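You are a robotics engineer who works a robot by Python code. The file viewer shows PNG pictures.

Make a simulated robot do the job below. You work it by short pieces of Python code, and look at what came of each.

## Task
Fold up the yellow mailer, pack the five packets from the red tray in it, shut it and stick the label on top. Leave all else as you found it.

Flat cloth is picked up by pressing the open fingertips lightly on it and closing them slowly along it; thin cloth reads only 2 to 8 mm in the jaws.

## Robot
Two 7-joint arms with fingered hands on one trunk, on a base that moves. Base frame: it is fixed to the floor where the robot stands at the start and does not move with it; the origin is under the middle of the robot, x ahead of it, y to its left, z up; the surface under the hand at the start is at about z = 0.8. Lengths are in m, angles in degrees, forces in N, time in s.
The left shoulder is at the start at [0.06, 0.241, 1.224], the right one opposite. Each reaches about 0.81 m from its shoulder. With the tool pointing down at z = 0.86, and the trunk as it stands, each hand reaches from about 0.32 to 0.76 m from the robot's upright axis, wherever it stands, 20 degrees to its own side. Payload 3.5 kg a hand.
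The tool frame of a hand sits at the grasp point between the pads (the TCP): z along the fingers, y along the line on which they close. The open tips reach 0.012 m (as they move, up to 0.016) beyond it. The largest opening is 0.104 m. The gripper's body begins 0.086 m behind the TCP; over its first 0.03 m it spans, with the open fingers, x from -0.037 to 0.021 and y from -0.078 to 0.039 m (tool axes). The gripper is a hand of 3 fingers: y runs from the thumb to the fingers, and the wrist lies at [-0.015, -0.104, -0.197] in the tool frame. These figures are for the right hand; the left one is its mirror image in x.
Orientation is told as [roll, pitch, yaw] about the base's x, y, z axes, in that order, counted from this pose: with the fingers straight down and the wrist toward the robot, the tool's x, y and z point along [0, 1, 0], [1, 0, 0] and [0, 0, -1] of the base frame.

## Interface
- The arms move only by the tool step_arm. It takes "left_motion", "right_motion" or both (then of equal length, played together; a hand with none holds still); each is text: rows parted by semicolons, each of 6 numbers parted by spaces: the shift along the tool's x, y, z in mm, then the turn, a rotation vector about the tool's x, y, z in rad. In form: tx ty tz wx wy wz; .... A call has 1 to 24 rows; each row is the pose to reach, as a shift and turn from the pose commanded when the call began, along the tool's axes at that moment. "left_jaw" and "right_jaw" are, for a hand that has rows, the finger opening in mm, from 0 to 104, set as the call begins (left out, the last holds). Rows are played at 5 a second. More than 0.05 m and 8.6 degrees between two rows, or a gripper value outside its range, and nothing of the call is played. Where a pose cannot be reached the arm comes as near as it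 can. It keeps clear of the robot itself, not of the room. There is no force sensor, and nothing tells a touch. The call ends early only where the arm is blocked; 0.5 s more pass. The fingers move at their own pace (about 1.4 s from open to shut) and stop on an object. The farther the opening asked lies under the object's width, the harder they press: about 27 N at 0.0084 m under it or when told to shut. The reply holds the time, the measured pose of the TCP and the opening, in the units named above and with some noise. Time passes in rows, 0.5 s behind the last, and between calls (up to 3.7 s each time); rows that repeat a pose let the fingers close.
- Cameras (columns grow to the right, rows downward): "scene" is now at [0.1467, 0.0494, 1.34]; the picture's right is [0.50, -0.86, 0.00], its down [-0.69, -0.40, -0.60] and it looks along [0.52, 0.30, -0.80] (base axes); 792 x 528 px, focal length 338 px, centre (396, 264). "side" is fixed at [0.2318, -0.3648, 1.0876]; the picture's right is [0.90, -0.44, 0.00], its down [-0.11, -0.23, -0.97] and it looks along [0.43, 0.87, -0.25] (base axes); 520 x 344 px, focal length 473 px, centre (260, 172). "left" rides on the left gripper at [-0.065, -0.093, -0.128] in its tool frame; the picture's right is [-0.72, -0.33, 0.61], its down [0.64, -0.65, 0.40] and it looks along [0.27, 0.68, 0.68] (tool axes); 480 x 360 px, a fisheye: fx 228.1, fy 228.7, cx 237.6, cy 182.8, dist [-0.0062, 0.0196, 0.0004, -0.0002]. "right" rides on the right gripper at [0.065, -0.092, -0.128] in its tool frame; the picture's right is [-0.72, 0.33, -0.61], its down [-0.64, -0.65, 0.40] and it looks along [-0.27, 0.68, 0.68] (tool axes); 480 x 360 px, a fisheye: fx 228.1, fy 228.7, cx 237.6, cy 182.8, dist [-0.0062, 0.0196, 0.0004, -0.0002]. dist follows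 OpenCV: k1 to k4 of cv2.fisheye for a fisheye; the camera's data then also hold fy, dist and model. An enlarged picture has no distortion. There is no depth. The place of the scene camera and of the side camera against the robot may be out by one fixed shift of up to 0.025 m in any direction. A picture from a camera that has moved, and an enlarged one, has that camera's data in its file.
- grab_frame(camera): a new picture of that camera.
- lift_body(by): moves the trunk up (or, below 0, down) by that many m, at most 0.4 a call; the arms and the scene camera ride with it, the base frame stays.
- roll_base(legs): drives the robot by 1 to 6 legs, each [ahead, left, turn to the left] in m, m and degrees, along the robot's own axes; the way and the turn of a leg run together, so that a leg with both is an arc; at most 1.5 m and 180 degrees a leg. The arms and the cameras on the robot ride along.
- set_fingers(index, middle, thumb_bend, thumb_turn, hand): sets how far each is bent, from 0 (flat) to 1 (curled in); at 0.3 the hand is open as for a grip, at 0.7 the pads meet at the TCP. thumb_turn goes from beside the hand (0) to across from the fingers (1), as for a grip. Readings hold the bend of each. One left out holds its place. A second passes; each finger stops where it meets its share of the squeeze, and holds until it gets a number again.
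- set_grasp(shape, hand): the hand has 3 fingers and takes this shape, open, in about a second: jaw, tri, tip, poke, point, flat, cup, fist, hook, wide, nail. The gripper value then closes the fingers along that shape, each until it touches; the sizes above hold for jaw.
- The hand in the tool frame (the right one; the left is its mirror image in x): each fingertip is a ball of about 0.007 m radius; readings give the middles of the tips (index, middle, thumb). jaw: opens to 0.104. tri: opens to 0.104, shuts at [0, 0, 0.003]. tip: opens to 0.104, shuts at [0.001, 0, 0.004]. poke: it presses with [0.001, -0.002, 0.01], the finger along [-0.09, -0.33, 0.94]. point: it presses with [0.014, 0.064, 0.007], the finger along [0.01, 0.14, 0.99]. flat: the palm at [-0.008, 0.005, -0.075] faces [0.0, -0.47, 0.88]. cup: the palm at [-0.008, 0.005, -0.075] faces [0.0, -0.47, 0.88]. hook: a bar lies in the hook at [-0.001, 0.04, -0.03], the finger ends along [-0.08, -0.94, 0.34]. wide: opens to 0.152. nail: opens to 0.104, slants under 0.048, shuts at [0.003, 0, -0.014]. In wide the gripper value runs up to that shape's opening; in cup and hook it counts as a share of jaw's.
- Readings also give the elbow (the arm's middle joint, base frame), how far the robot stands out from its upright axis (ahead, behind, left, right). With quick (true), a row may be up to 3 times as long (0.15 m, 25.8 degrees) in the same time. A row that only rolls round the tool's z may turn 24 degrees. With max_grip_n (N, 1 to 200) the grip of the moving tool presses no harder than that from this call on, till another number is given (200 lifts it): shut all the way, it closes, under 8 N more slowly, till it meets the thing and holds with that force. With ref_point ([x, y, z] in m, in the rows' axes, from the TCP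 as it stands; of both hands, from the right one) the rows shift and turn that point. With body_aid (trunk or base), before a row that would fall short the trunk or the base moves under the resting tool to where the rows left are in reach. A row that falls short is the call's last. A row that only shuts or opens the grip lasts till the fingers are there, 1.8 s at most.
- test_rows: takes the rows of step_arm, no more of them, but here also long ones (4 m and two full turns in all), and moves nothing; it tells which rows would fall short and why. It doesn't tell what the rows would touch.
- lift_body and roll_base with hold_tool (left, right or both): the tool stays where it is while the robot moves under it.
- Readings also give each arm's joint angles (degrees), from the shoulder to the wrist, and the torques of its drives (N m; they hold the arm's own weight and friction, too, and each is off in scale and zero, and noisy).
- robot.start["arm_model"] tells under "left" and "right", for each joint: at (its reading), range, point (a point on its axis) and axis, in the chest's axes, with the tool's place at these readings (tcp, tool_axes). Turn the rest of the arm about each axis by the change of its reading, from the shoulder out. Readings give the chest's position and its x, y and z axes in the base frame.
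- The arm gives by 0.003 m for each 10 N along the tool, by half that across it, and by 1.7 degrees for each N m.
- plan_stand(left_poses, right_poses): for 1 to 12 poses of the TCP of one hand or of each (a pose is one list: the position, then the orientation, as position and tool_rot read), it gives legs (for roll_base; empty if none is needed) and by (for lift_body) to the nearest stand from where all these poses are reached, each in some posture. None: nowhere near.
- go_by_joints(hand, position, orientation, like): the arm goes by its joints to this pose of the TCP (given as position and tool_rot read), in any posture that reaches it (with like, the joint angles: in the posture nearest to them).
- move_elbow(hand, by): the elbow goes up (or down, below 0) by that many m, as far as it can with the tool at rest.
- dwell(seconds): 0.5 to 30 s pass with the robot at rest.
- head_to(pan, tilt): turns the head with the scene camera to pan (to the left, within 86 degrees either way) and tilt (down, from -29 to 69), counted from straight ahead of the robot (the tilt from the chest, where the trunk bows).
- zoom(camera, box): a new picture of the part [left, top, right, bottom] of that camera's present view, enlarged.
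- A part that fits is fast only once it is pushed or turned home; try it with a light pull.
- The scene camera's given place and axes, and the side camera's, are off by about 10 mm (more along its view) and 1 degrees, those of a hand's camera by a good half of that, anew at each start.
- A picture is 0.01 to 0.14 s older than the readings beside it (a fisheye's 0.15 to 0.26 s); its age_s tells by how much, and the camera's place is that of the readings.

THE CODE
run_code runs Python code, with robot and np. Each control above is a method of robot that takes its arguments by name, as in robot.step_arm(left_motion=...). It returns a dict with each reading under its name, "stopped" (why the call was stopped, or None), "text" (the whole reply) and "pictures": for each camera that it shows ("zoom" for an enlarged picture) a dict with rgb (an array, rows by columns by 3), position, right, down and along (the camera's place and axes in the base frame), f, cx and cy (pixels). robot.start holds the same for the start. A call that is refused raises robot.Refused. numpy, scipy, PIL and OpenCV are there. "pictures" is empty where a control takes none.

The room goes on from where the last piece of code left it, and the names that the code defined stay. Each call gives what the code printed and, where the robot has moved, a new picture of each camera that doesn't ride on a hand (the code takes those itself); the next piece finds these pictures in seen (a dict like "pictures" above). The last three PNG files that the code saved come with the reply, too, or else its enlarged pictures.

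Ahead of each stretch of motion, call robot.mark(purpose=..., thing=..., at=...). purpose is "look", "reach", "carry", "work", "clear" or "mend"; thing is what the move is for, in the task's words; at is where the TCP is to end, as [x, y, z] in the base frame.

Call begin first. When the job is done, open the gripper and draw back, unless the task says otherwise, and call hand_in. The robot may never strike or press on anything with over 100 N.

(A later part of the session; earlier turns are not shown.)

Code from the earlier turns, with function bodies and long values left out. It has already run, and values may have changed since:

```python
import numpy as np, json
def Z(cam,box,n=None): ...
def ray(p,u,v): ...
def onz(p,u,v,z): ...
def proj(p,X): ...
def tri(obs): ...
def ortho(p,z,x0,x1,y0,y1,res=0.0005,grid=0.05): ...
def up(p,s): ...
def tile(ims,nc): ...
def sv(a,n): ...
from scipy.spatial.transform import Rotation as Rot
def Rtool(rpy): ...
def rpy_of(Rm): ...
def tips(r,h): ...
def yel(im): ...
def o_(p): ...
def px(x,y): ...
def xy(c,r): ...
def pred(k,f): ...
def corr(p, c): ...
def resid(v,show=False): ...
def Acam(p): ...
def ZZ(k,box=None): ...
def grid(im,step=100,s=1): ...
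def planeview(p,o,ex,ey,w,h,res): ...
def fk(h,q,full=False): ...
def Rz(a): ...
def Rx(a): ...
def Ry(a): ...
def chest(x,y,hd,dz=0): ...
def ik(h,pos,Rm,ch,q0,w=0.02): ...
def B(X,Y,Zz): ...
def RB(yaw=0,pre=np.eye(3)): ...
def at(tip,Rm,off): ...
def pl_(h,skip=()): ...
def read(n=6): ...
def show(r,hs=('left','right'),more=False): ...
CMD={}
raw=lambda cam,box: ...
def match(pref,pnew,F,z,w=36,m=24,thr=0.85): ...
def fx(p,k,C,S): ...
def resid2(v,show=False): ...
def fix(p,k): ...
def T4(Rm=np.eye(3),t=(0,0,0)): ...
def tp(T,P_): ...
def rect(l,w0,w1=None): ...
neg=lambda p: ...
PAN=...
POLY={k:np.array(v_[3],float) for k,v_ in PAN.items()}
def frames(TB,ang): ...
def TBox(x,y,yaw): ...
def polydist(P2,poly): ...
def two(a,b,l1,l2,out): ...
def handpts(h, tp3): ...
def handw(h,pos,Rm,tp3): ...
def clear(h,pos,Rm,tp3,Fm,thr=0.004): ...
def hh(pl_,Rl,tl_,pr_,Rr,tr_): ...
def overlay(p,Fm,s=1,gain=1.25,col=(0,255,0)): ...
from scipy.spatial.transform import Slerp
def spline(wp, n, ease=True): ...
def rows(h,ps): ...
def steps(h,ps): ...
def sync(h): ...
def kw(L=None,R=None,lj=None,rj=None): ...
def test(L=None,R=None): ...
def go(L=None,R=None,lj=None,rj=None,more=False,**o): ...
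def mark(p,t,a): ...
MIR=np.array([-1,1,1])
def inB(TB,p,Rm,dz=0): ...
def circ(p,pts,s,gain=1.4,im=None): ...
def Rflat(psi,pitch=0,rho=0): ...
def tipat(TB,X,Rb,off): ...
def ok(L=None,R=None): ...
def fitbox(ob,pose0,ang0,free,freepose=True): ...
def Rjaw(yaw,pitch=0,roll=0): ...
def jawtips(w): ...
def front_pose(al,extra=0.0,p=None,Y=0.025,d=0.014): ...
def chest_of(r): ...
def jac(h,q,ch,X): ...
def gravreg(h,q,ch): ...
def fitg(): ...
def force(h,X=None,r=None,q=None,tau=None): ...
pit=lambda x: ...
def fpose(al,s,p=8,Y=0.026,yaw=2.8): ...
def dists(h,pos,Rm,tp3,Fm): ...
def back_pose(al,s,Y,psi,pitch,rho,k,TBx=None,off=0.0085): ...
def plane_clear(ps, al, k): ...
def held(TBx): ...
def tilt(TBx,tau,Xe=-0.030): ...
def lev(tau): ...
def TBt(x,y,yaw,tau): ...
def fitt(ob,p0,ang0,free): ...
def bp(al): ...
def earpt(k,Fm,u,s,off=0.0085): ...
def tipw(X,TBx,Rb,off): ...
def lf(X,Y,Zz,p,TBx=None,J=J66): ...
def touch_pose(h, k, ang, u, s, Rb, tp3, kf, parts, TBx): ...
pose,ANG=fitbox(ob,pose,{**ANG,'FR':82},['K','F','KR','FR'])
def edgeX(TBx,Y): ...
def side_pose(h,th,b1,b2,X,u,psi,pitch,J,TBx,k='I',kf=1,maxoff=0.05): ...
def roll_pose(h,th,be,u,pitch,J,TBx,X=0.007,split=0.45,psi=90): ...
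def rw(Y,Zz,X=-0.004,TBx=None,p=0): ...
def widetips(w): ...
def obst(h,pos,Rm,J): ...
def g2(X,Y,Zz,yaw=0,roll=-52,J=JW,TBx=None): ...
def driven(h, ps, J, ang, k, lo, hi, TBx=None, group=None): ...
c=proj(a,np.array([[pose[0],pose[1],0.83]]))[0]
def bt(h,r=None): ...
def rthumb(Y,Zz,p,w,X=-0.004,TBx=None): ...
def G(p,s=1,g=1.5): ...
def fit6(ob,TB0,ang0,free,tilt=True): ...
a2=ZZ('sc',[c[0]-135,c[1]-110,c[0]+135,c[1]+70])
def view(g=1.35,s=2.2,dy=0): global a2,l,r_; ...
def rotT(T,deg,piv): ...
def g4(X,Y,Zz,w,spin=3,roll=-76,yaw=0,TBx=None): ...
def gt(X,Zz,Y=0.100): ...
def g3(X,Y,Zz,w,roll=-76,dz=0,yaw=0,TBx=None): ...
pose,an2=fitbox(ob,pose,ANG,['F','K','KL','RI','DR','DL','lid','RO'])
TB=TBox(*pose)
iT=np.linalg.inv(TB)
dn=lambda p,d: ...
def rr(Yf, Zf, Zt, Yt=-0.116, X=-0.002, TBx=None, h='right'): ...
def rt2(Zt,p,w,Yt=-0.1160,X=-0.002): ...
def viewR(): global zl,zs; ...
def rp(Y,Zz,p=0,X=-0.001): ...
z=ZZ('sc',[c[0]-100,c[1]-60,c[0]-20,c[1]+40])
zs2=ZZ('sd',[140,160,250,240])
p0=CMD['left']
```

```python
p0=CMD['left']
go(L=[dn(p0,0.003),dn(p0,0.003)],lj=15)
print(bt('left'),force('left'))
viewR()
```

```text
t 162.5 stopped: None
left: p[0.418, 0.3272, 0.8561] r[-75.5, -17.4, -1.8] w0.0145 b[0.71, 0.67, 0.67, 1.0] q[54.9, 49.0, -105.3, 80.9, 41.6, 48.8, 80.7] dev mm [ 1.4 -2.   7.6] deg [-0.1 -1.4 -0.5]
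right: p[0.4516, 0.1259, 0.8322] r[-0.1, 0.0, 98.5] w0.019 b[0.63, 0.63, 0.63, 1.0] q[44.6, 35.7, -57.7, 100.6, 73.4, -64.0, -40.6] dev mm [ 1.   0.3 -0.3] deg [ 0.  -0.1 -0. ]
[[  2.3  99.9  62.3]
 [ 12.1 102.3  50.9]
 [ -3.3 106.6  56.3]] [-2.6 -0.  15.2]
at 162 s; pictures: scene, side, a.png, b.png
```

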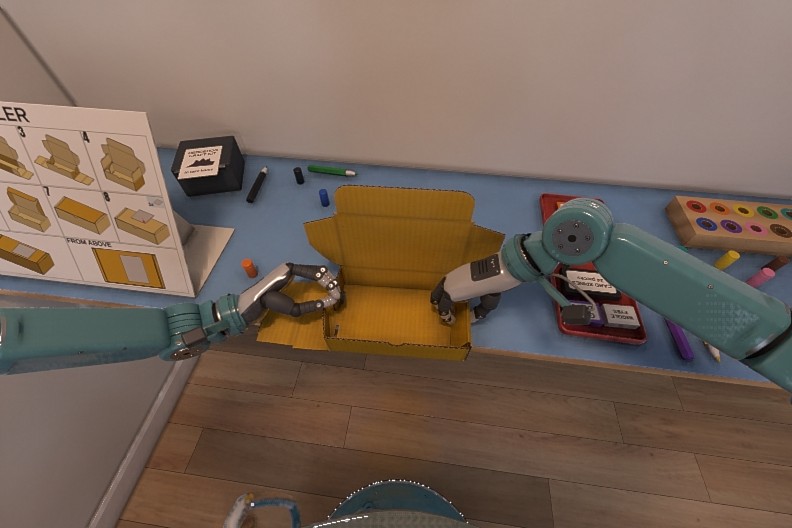

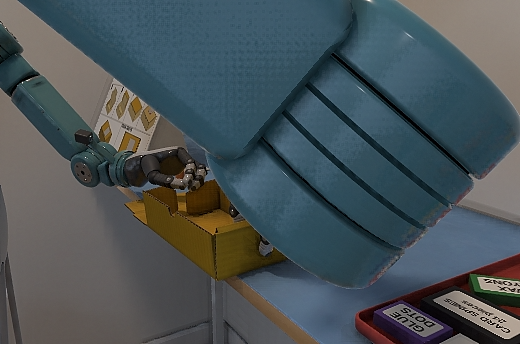

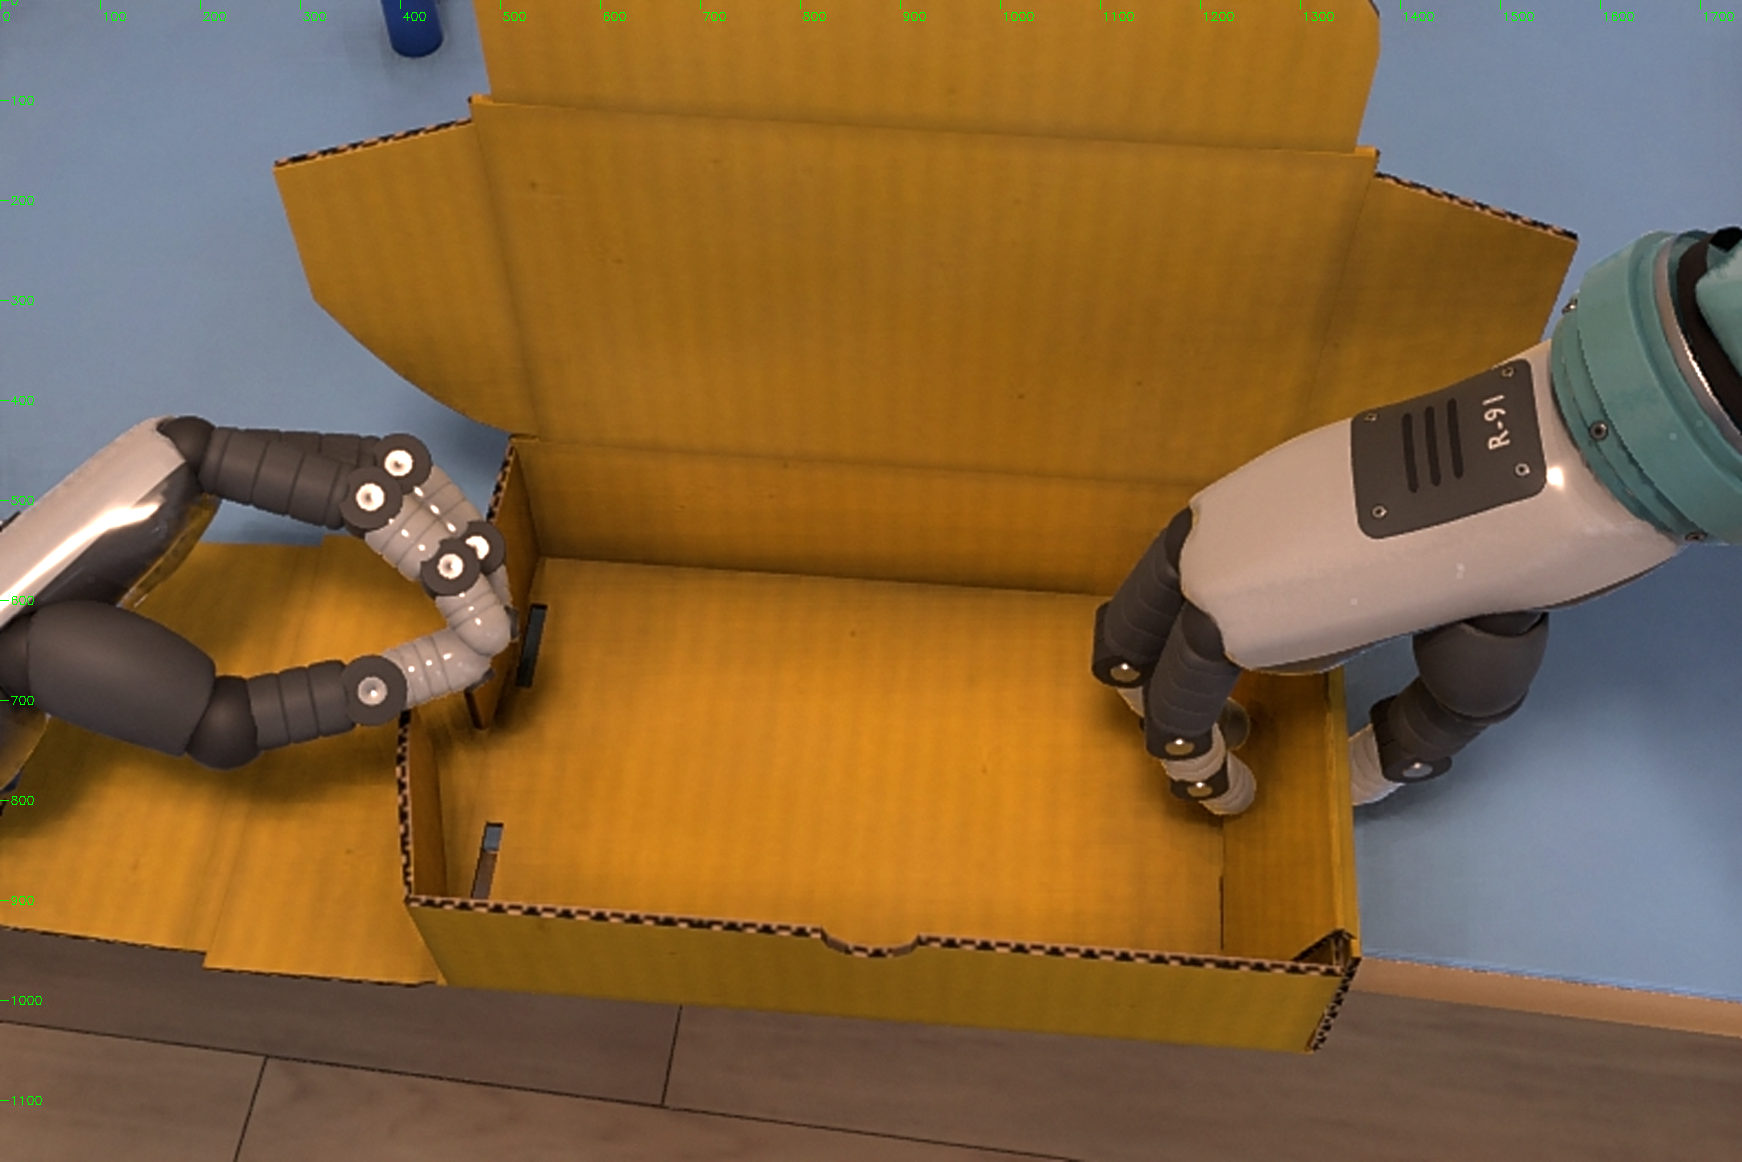

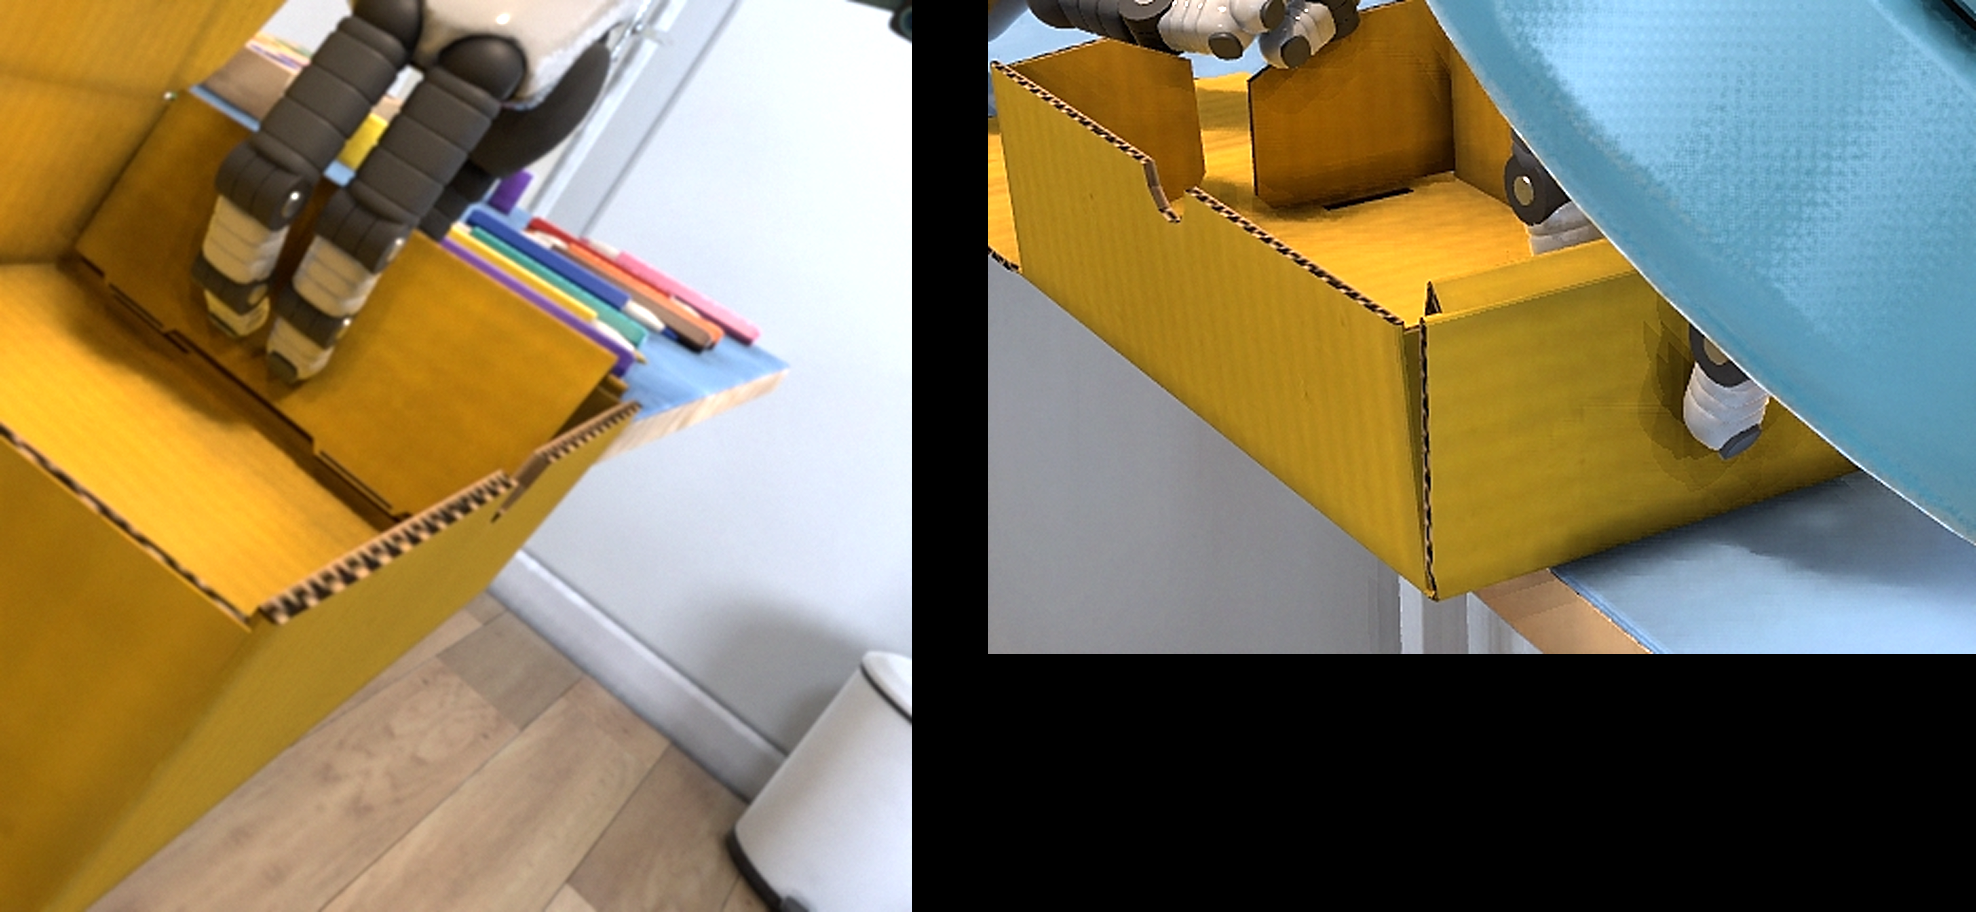

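```python
viewR()
z=ZZ('sc',[c[0]-100,c[1]-50,c[0]-20,c[1]+50]); zs2=ZZ('sd',[135,155,235,235])
sv(tile([G(z,1.2,1.5),G(zs2,1.85,1.7)],2),'b.png')
Fm=frames(TB,{**ANG,'F':86,'K':90,'FL':78})
sv(overlay(a2,{k:Fm[k] for k in ['F','FL','KL','K','RO']},2.2,1.35),'a.png')
```

```text
at 162 s; pictures: b.png, a.png
```

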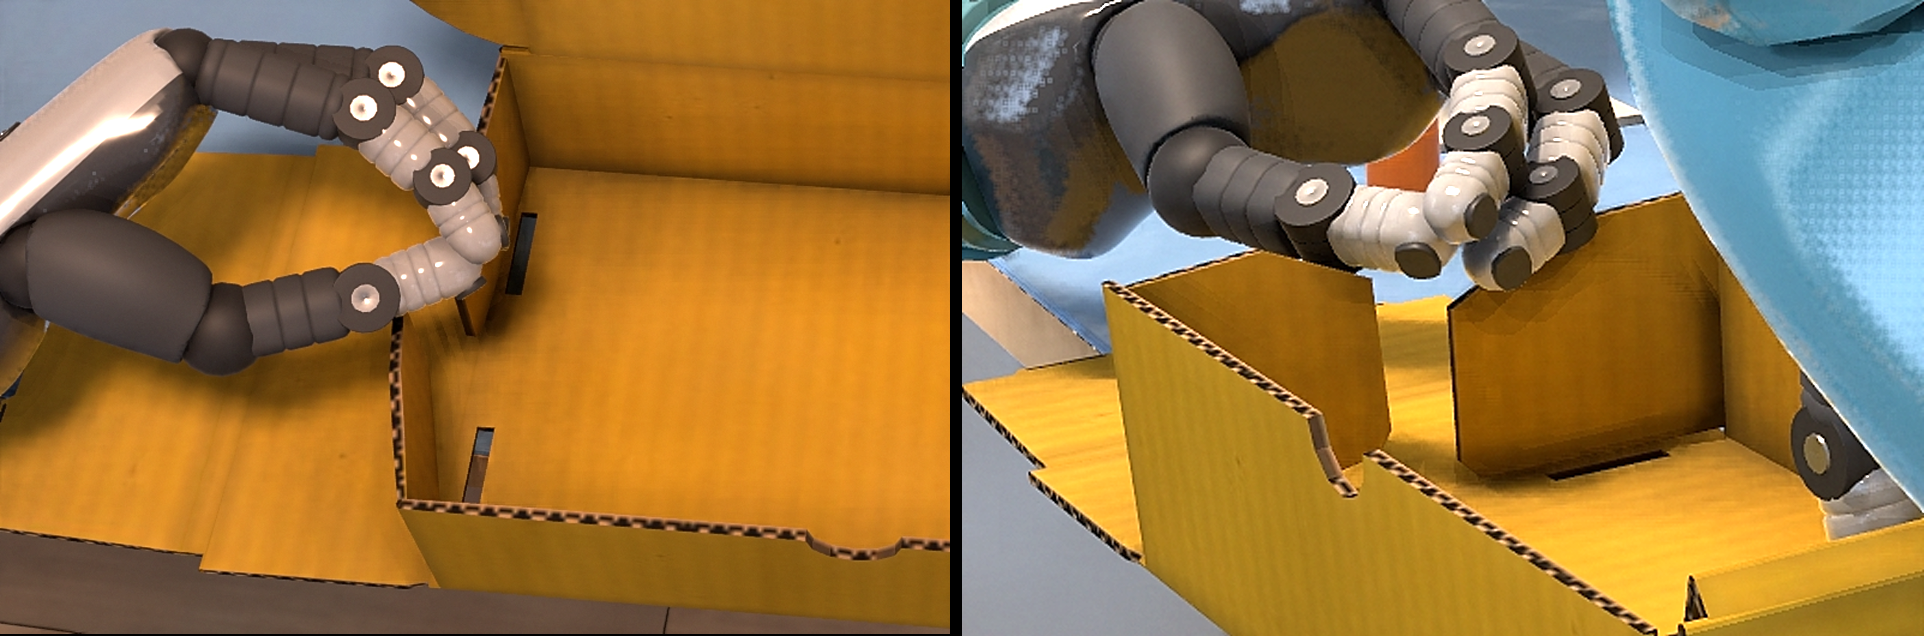

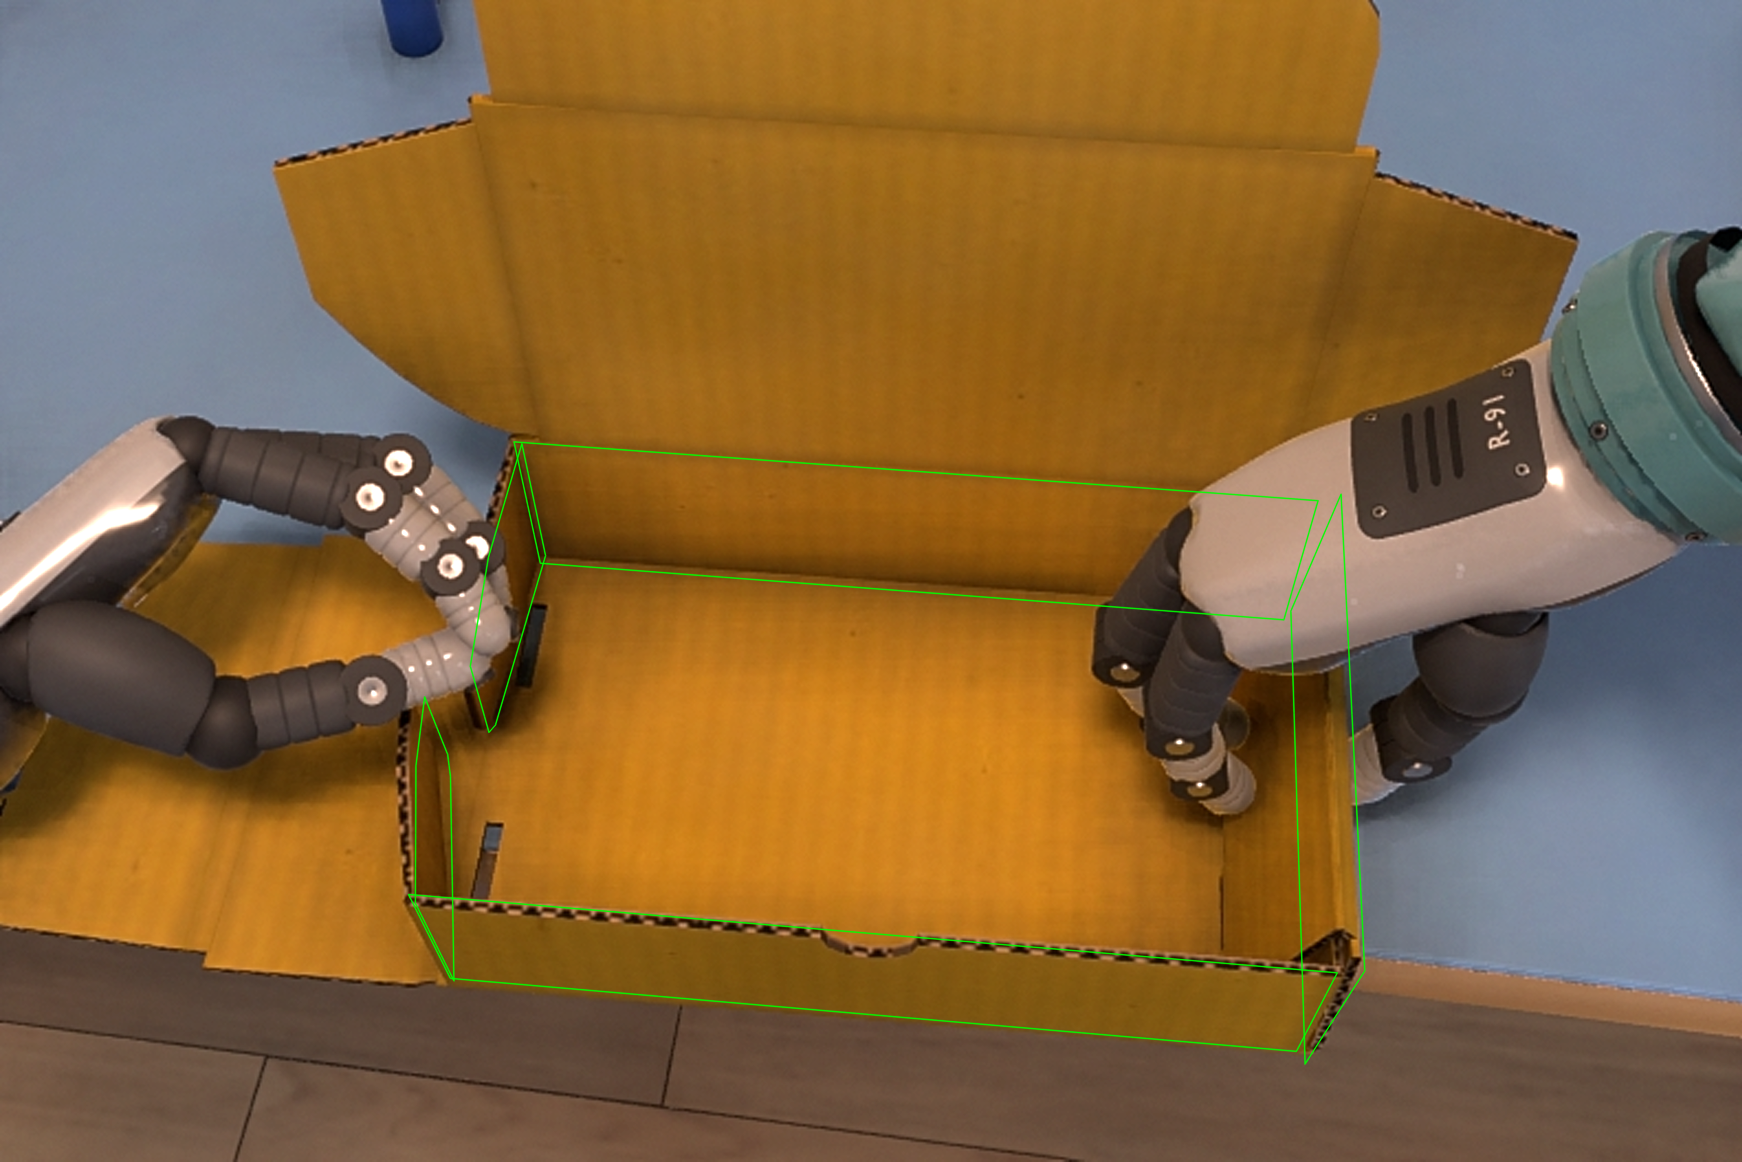

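```python
print(np.round(widetips(0)*1000,1),np.round(jawtips(0)*1000,1),np.round(widetips(0.015)*1000,1))
ob=[(a2,2.2,409,901,'F',(0.057,-0.1045)),(a2,2.2,1338,970,'F',(0.057,0.1045)),(a2,2.2,1358,958,'RO',(0.057,-0.065)),(a2,2.2,1313,1051,'RO',(0,-0.065)),
    (a2,2.2,513,437,'K',(0.0575,0.1045)),(a2,2.2,472,98,'lid',(0.124,0.0965)),(a2,2.2,1378,150,'lid',(0.124,-0.0965)),(a2,2.2,276,163,'DL',(0.0485,-0.1)),(a2,2.2,1577,237,'DR',(0.0485,0.1)),
    (a2,2.2,540,604,'base',(0.0455,0.101)),(a2,2.2,524,687,'base',(0.0215,0.101)),(a2,2.2,495,823,'base',(-0.0215,0.101)),(a2,2.2,204,966,'LO',(0.057,0.065)),(a2,2.2,324,536,'LO',(0.057,-0.065))]
pose2,an2=fitbox(ob,pose,ANG,['F','K','RO','lid','DL','DR'])
print(edgeX(TBox(*pose2),-0.104),edgeX(TBox(*pose2),0.104))
```

```text
[[  6.    7.    3.5]
 [-11.    8.    4.5]
 [  0.   -8.2   3. ]] [[  6.    7.    3.5]
 [-11.    7.    4.3]
 [  0.   -8.2   3. ]] [[  6.   14.5   3.5]
 [-11.   15.5   4.5]
 [  0.  -15.7   3. ]]
pose [0.4384 0.2255 9.127 ] {'F': 83.7, 'FR': 98.0, 'FL': 74.7, 'K': 89.3, 'lid': 1.1, 'DR': -0.6, 'KR': 98.0, 'KL': 86.2, 'RO': 87.8, 'RS': 45.0, 'RI': 54.7, 'DL': 0.1, 'LO': 0.0} res [0.1 0.4 0.1 1.6 0.3 0.3 1.3 0.2 0.8 1.1 1.2 0.9 1.4 1.3]
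-0.037648297900814254 -0.027377007573934877
at 162 s; pictures: none, as the robot has not moved
```

```python
pose=pose2; TB=TBox(*pose); iT=np.linalg.inv(TB); ANG.update({k:float(an2[k]) for k in ['F','K','RO','lid','DL','DR']}); ANG.update(RS=45,RI=121)
Jc=jawtips(0.0); Jr=jawtips(0.019)
Pn,rad,nm=handpts('left',Jc); th_=Pn[nm=='thumb']; print('thumb',np.round(th_[[0,-1]]*1000))
print('R cmd',tp(iT,CMD['right'][0]),bt('right'))
Fm=frames(TB,{**ANG,'K':85})
def lth(X,Y,Zz,yaw,pit,rol=0): return tipat(TB,(X,Y,Zz),Rjaw(yaw,pit,rol),Jc[2]*MIR)
for XR in(-0.003,0.006):
  pr=rp(-0.1005,0.032,X=XR); print('XR',XR,clear('right',*pr,Jr,frames(TB,{**ANG,'K':90}),0.008))
  for yaw in(-90,-75,-60):
    for pit in(30,40):
      for rol in(0,15,-15):
        best=None
        for X in np.arange(-0.02,-0.06,-0.002):
            pl_=lth(X,-0.104,0.068,yaw,pit,rol); d=hh(*pl_,Jc,*pr,Jr)
            if d[0]>=4: best=X; break
        Pw,_,nmw=handw('left',*pl_,Jc); t_=tp(iT,Pw[nmw=='thumb']); dd=t_[-1]-t_[0]
        print(yaw,pit,rol,'X',best and round(best,3),d,'slope',round(np.degrees(np.arctan2(-dd[2],np.hypot(*dd[:2])))),clear('left',*pl_,Jc,Fm,0.006))
```

```text
thumb [[ -8. -27. -49.]
 [ -0.  -8.   3.]]
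R cmd [-0.00385119 -0.10050596  0.032     ] [[  -7.8  -84.4   27.6]
 [   7.4  -83.    27.7]
 [  -3.2 -116.9   29.3]]
XR -0.003 ['FR/index:4', 'KR/middle:4', 'RO/thumb:1', 'RS/thumb:7', 'RI/index:2', 'RI/middle:2']
-90 30 0 X -0.054 (4, np.str_('middle1'), np.str_('thumb1')) slope 40 ['FR/thumb:3', 'RO/thumb:3', 'RS/thumb:-4', 'RI/thumb:-4']
-90 30 15 X -0.044 (4, np.str_('middle1'), np.str_('thumb1')) slope 36 ['FR/thumb:2', 'RO/thumb:3', 'RS/thumb:-4', 'RI/thumb:-4']
-90 30 -15 X None (-6, np.str_('middle1'), np.str_('palm')) slope 40 ['FR/thumb:3', 'RO/thumb:3', 'RS/thumb:-4', 'RI/thumb:-4']
-90 40 0 X -0.052 (4, np.str_('middle1'), np.str_('palm')) slope 30 ['FR/thumb:3', 'RO/thumb:3', 'RS/thumb:-4', 'RI/thumb:-4']
-90 40 15 X -0.042 (5, np.str_('middle1'), np.str_('palm')) slope 27 ['FR/thumb:2', 'RO/thumb:3', 'RS/thumb:-4', 'RI/thumb:-4']
-90 40 -15 X None (-4, np.str_('middle1'), np.str_('palm')) slope 31 ['FR/thumb:3', 'RO/thumb:3', 'RS/thumb:-4', 'RI/thumb:-4']
-75 30 0 X -0.058 (5, np.str_('middle1'), np.str_('thumb1')) slope 40 ['FR/thumb:3', 'RO/thumb:3', 'RS/middle:6', 'RS/thumb:-4', 'RI/middle:6', 'RI/thumb:-4']
-75 30 15 X -0.048 (4, np.str_('middle1'), np.str_('thumb1')) slope 36 ['FR/thumb:2', 'RO/thumb:3', 'RS/thumb:-4', 'RI/thumb:-4']
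-75 30 -15 X None (-6, np.str_('middle1'), np.str_('palm')) slope 40 ['FR/thumb:3', 'RO/thumb:3', 'RS/middle:5', 'RS/thumb:-4', 'RI/middle:5', 'RI/thumb:-4']
-75 40 0 X -0.052 (4, np.str_('middle1'), np.str_('palm')) slope 30 ['FR/thumb:3', 'RO/thumb:3', 'RS/thumb:-4', 'RI/thumb:-4']
-75 40 15 X -0.044 (5, np.str_('middle1'), np.str_('palm')) slope 27 ['FR/thumb:2', 'RO/thumb:3', 'RS/thumb:-4', 'RI/thumb:-4']
-75 40 -15 X None (-2, np.str_('middle1'), np.str_('palm')) slope 31 ['FR/thumb:3', 'RO/thumb:3', 'RS/thumb:-4', 'RI/thumb:-4']
-60 30 0 X -0.058 (5, np.str_('middle1'), np.str_('palm')) slope 40 ['FR/thumb:3', 'RO/thumb:3', 'RS/middle:3', 'RS/thumb:-4', 'RI/middle:3', 'RI/thumb:-4']
-60 30 15 X -0.052 (5, np.str_('middle1'), np.str_('thumb1')) slope 36 ['FR/thumb:3', 'RO/thumb:3', 'RS/middle:5', 'RS/thumb:-4', 'RI/middle:5', 'RI/thumb:-4']
-60 30 -15 X None (-6, np.str_('middle1'), np.str_('palm')) slope 40 ['FR/thumb:3', 'RO/middle:5', 'RO/thumb:3', 'RS/middle:2', 'RS/thumb:-4', 'RI/middle:2', 'RI/thumb:-4']
-60 40 0 X -0.054 (5, np.str_('middle1'), np.str_('palm')) slope 30 ['FR/thumb:3', 'RO/thumb:3', 'RS/middle:5', 'RS/thumb:-4', 'RI/middle:5', 'RI/thumb:-4']
-60 40 15 X -0.044 (4, np.str_('middle1'), np.str_('palm')) slope 27 ['FR/thumb:2', 'RO/thumb:3', 'RS/thumb:-4', 'RI/thumb:-4']
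-60 40 -15 X None (1, np.str_('middle1'), np.str_('palm')) slope 31 ['FR/thumb:3', 'RO/thumb:3', 'RS/middle:4', 'RS/thumb:-4', 'RI/middle:4', 'RI/thumb:-4']
XR 0.006 ['FR/index:6', 'KR/index:5', 'KR/middle:5', 'RO/thumb:1', 'RS/thumb:7', 'RI/index:2', 'RI/middle:2']
-90 30 0 X -0.046 (5, np.str_('middle1'), np.str_('thumb1')) slope 40 ['FR/thumb:2', 'RO/thumb:3', 'RS/thumb:-4', 'RI/thumb:-4']
-90 30 15 X -0.036 (5, np.str_('middle1'), np.str_('thumb1')) slope 36 ['FR/thumb:2', 'RO/thumb:3', 'RS/thumb:-4', 'RI/thumb:-4']
-90 30 -15 X None (2, np.str_('middle1'), np.str_('palm')) slope 40 ['FR/thumb:3', 'RO/thumb:3', 'RS/thumb:-4', 'RI/thumb:-4']
-90 40 0 X -0.044 (5, np.str_('middle1'), np.str_('palm')) slope 30 ['FR/thumb:2', 'RO/thumb:3', 'RS/thumb:-4', 'RI/thumb:-4']
-90 40 15 X -0.032 (4, np.str_('middle1'), np.str_('palm')) slope 27 ['FR/thumb:3', 'RO/thumb:3', 'RS/thumb:-4', 'RI/thumb:-4']
-90 40 -15 X -0.058 (4, np.str_('middle1'), np.str_('palm')) slope 31 ['FR/thumb:3', 'RO/thumb:3', 'RS/thumb:-4', 'RI/thumb:-4']
-75 30 0 X -0.048 (4, np.str_('middle1'), np.str_('thumb1')) slope 40 ['FR/thumb:2', 'RO/thumb:3', 'RS/middle:6', 'RS/thumb:-4', 'RI/middle:6', 'RI/thumb:-4']
-75 30 15 X -0.04 (5, np.str_('middle1'), np.str_('thumb1')) slope 36 ['FR/thumb:2', 'RO/thumb:3', 'RS/thumb:-4', 'RI/thumb:-4']
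-75 30 -15 X None (3, np.str_('middle1'), np.str_('palm')) slope 40 ['FR/thumb:3', 'RO/thumb:3', 'RS/middle:5', 'RS/thumb:-4', 'RI/middle:5', 'RI/thumb:-4']
-75 40 0 X -0.044 (5, np.str_('middle1'), np.str_('palm')) slope 30 ['FR/thumb:2', 'RO/thumb:3', 'RS/thumb:-4', 'RI/thumb:-4']
-75 40 15 X -0.034 (4, np.str_('middle1'), np.str_('palm')) slope 27 ['FR/thumb:2', 'RO/thumb:3', 'RS/thumb:-4', 'RI/thumb:-4']
-75 40 -15 X -0.056 (5, np.str_('middle1'), np.str_('palm')) slope 31 ['FR/thumb:3', 'RO/thumb:3', 'RS/thumb:-4', 'RI/thumb:-4']
-60 30 0 X -0.048 (4, np.str_('middle1'), np.str_('palm')) slope 40 ['FR/thumb:2', 'RO/thumb:3', 'RS/middle:3', 'RS/thumb:-4', 'RI/middle:3', 'RI/thumb:-4']
-60 30 15 X -0.042 (4, np.str_('middle1'), np.str_('thumb1')) slope 36 ['FR/thumb:2', 'RO/thumb:3', 'RS/middle:5', 'RS/thumb:-4', 'RI/middle:5', 'RI/thumb:-4']
-60 30 -15 X None (3, np.str_('middle1'), np.str_('palm')) slope 40 ['FR/thumb:3', 'RO/middle:5', 'RO/thumb:3', 'RS/middle:2', 'RS/thumb:-4', 'RI/middle:2', 'RI/thumb:-4']
-60 40 0 X -0.044 (4, np.str_('middle1'), np.str_('palm')) slope 30 ['FR/thumb:2', 'RO/thumb:3', 'RS/middle:5', 'RS/thumb:-4', 'RI/middle:5', 'RI/thumb:-4']
-60 40 15 X -0.036 (5, np.str_('middle1'), np.str_('palm')) slope 27 ['FR/thumb:2', 'RO/thumb:3', 'RS/thumb:-4', 'RI/thumb:-4']
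-60 40 -15 X -0.054 (5, np.str_('middle1'), np.str_('palm')) slope 31 ['FR/thumb:3', 'RO/thumb:3', 'RS/middle:4', 'RS/thumb:-4', 'RI/middle:4', 'RI/thumb:-4']
at 162 s; pictures: none, as the robot has not moved
```

```python
Tr=rotT(TB,2.7,(0.02,0.105,0)) if False else None
piv=tp(TB,[0.02,0.105,0]); Mrot=T4(Rz(2.7),piv-Rz(2.7)@piv); TBn=Mrot@TB
pR=CMD['right']; pRn=(tp(Mrot,pR[0]),Mrot[:3,:3]@pR[1]); print(tp(iT,pRn[0]),edgeX(TBn,-0.104))
def lth(X,Y,Zz,yaw=-87,pit=42,rol=15,TBx=None): return tipat(TB if TBx is None else TBx,(X,Y,Zz),Rjaw(yaw,pit,rol),Jc[2]*MIR)
p0=CMD['left']; hov=lth(-0.046,-0.100,0.090,TBx=TBn); mid=lth(-0.040,0.0,0.105,yaw=-55,pit=30,rol=-25,TBx=TBn)
mid=(mid[0],Slerp([0,1],Rot.from_matrix([p0[1],hov[1]]))(0.55).as_matrix())
u1=dn(p0,-0.022); u2=(u1[0]+TB[:3,:3]@[-0.006,-0.02,0.018],Slerp([0,1],Rot.from_matrix([p0[1],hov[1]]))(0.12).as_matrix())
Lr=[p0]*2+spline([p0,u1,u2,mid,hov],18); Rr_=spline([pR,pRn],3); Rr_+= [pRn]*(len(Lr)-3)
Fm=frames(TBn,{**ANG,'K':88}); J15=widetips(0.015)
for a_,b_ in zip(Lr,Rr_): print(np.round(tp(iT,a_[0])*1000),clear('left',*a_,J15,Fm,0.006),hh(*a_,J15,*b_,Jr),obst('left',*a_,J15))
print(ok(Lr,Rr_),np.degrees(Rot.from_matrix(hov[1]@p0[1].T).magnitude()))
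```

```text
[ 0.00585595 -0.10140137  0.032     ] -0.04771477703418878
[ -5. 106.  48.] ['FL/thumb:-7', 'KL/index:4', 'KL/middle:-7'] (141, np.str_('index'), np.str_('middle1')) {'orange cap': 78, 'blue cap': 207, 'card': 65}
[ -5. 106.  48.] ['FL/thumb:-7', 'KL/index:4', 'KL/middle:-7'] (142, np.str_('index'), np.str_('middle1')) {'orange cap': 78, 'blue cap': 207, 'card': 65}
[ -5. 106.  60.] ['FL/thumb:-4', 'KL/middle:-3'] (142, np.str_('index'), np.str_('middle1')) {'orange cap': 80, 'blue cap': 209, 'card': 70}
[ -5. 106.  70.] ['FL/thumb:5'] (142, np.str_('index'), np.str_('middle1')) {'orange cap': 82, 'blue cap': 211, 'card': 74}
[ -6. 102.  78.] [] (139, np.str_('index'), np.str_('middle1')) {'orange cap': 86, 'blue cap': 215, 'card': 78}
[-10.  92.  85.] [] (130, np.str_('index'), np.str_('middle1')) {'orange cap': 94, 'blue cap': 222, 'card': 86}
[-13.  80.  91.] [] (120, np.str_('index'), np.str_('middle1')) {'orange cap': 102, 'blue cap': 230, 'card': 94}
[-16.  66.  96.] [] (107, np.str_('index'), np.str_('middle1')) {'orange cap': 111, 'blue cap': 241, 'card': 105}
[-20.  50. 102.] [] (92, np.str_('middle'), np.str_('middle1')) {'orange cap': 121, 'blue cap': 254, 'card': 118}
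[-24.  31. 107.] [] (75, np.str_('index'), np.str_('index1')) {'orange cap': 132, 'blue cap': 270, 'card': 134}
[-27.  11. 110.] [] (56, np.str_('index'), np.str_('index1')) {'orange cap': 144, 'blue cap': 288, 'card': 151}
[-31.  -8. 111.] [] (38, np.str_('index'), np.str_('index1')) {'orange cap': 156, 'blue cap': 301, 'card': 169}
[-33. -27. 111.] [] (20, np.str_('middle'), np.str_('index1')) {'orange cap': 168, 'blue cap': 309, 'card': 187}
[-35. -44. 110.] [] (4, np.str_('middle'), np.str_('index1')) {'orange cap': 181, 'blue cap': 316, 'card': 203}
[-36. -59. 108.] [] (-5, np.str_('middle'), np.str_('index1')) {'orange cap': 192, 'blue cap': 322, 'card': 218}
[-36. -72. 106.] [] (0, np.str_('middle'), np.str_('index1')) {'orange cap': 202, 'blue cap': 327, 'card': 231}
[-37. -84. 104.] [] (0, np.str_('middle'), np.str_('palm')) {'orange cap': 211, 'blue cap': 331, 'card': 242}
[-37. -93. 102.] [] (2, np.str_('middle'), np.str_('palm')) {'orange cap': 218, 'blue cap': 334, 'card': 251}
[ -37. -100.  100.] [] (2, np.str_('middle'), np.str_('palm')) {'orange cap': 224, 'blue cap': 336, 'card': 259}
[ -37. -107.   98.] [] (4, np.str_('middle'), np.str_('thumb1')) {'orange cap': 229, 'blue cap': 339, 'card': 266}
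True 81.87287302570016
at 162 s; pictures: scene, side
```

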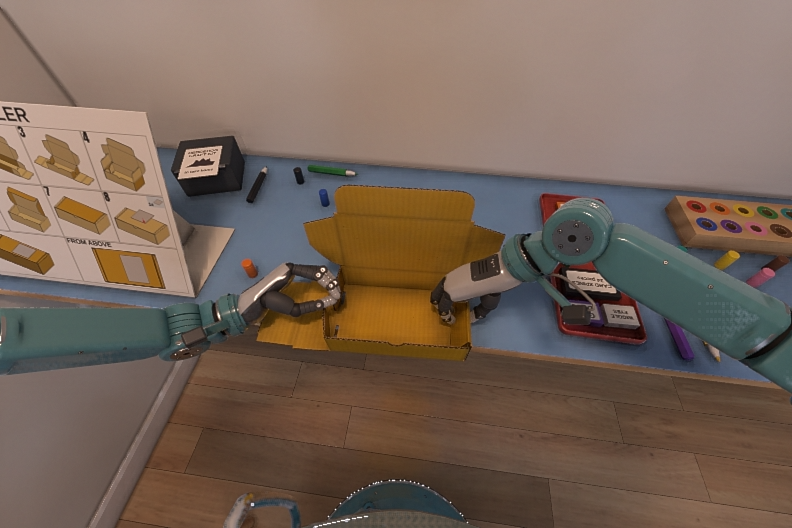

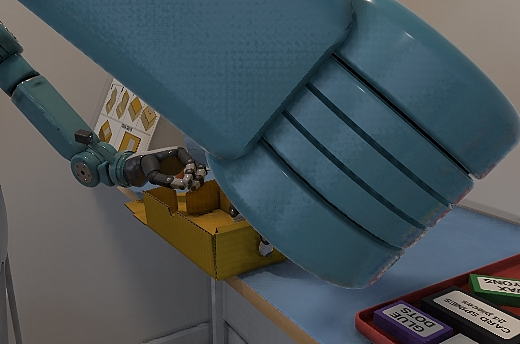

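```python
sl_=Slerp([0,1],Rot.from_matrix([p0[1],hov[1]]))
hov=lth(-0.050,-0.101,0.086,TBx=TBn)
mid=(tp(TB,[-0.042,0.0,0.104]),sl_(0.6).as_matrix()); mid2=(tp(TB,[-0.051,-0.06,0.102]),sl_(0.88).as_matrix())
Lr=[p0]*2+spline([p0,u1,u2,mid,mid2,hov],17); Rr_=spline([pR,pRn],3); Rr_+= [pRn]*(len(Lr)-3)
ds=[]
for a_,b_ in zip(Lr,Rr_):
    d=hh(*a_,J15,*b_,Jr); ds.append(d[0]); print(np.round(tp(iT,a_[0])*1000),clear('left',*a_,J15,Fm,0.006),d)
print(clear('right',*pRn,Jr,frames(TB,{**ANG,'K':90}),0.006))
if min(ds)>=5 and ok(Lr,Rr_):
    mark('reach','yellow mailer: top of the right side wall',hov[0])
    go(L=Lr,R=Rr_); print(force('left'),force('right')); viewR()
```

```text
[ -5. 106.  48.] ['FL/thumb:-7', 'KL/index:4', 'KL/middle:-7'] (141, np.str_('index'), np.str_('middle1'))
[ -5. 106.  48.] ['FL/thumb:-7', 'KL/index:4', 'KL/middle:-7'] (142, np.str_('index'), np.str_('middle1'))
[ -5. 106.  61.] ['FL/thumb:-3', 'KL/middle:-2'] (142, np.str_('index'), np.str_('middle1'))
[ -5. 106.  72.] [] (142, np.str_('index'), np.str_('middle1'))
[ -7. 100.  80.] [] (137, np.str_('index'), np.str_('middle1'))
[-10.  88.  87.] [] (127, np.str_('index'), np.str_('middle1'))
[-14.  77.  91.] [] (116, np.str_('index'), np.str_('middle1'))
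[-20.  63.  95.] [] (105, np.str_('middle'), np.str_('middle1'))
[-26.  48.  99.] [] (92, np.str_('middle'), np.str_('middle1'))
[-33.  32. 102.] [] (77, np.str_('index'), np.str_('index1'))
[-39.  14. 104.] [] (61, np.str_('index'), np.str_('index1'))
[-43.  -4. 104.] [] (44, np.str_('middle'), np.str_('index1'))
[-45. -21. 104.] [] (29, np.str_('middle'), np.str_('index1'))
[-48. -37. 103.] [] (16, np.str_('middle'), np.str_('index1'))
[-50. -53. 102.] [] (10, np.str_('middle'), np.str_('index1'))
[-51. -68. 101.] [] (11, np.str_('middle'), np.str_('index1'))
[-48. -82.  99.] [] (13, np.str_('middle'), np.str_('palm'))
[-44. -96.  96.] [] (10, np.str_('middle'), np.str_('palm'))
[ -41. -108.   94.] [] (7, np.str_('middle'), np.str_('thumb1'))
['FR/index:4', 'KR/index:4', 'KR/middle:5', 'RO/thumb:2', 'RI/index:1', 'RI/middle:1']
t 167.4 stopped: None
left: p[0.4142, 0.1112, 0.8943] r[14.9, -42.1, -75.3] w0.0144 b[0.65, 0.64, 0.65, 1.0] q[46.5, 31.6, -82.8, 107.9, 21.1, -4.3, 11.7] dev mm [-1.3 -0.9  0.2] deg [-0.1  0.  -0.2]
right: p[0.4595, 0.1241, 0.8326] r[-0.1, -0.2, 101.2] w0.0186 b[0.62, 0.63, 0.63, 1.0] q[46.1, 34.7, -57.6, 97.5, 76.1, -65.4, -45.3] dev mm [-0.8 -2.2  0.1] deg [ 0.2 -0.1 -0. ]
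[ 1.5 -2.1 -0.8] [0.3 0.5 0.3]
at 168 s; pictures: scene, side, a.png, b.png
```

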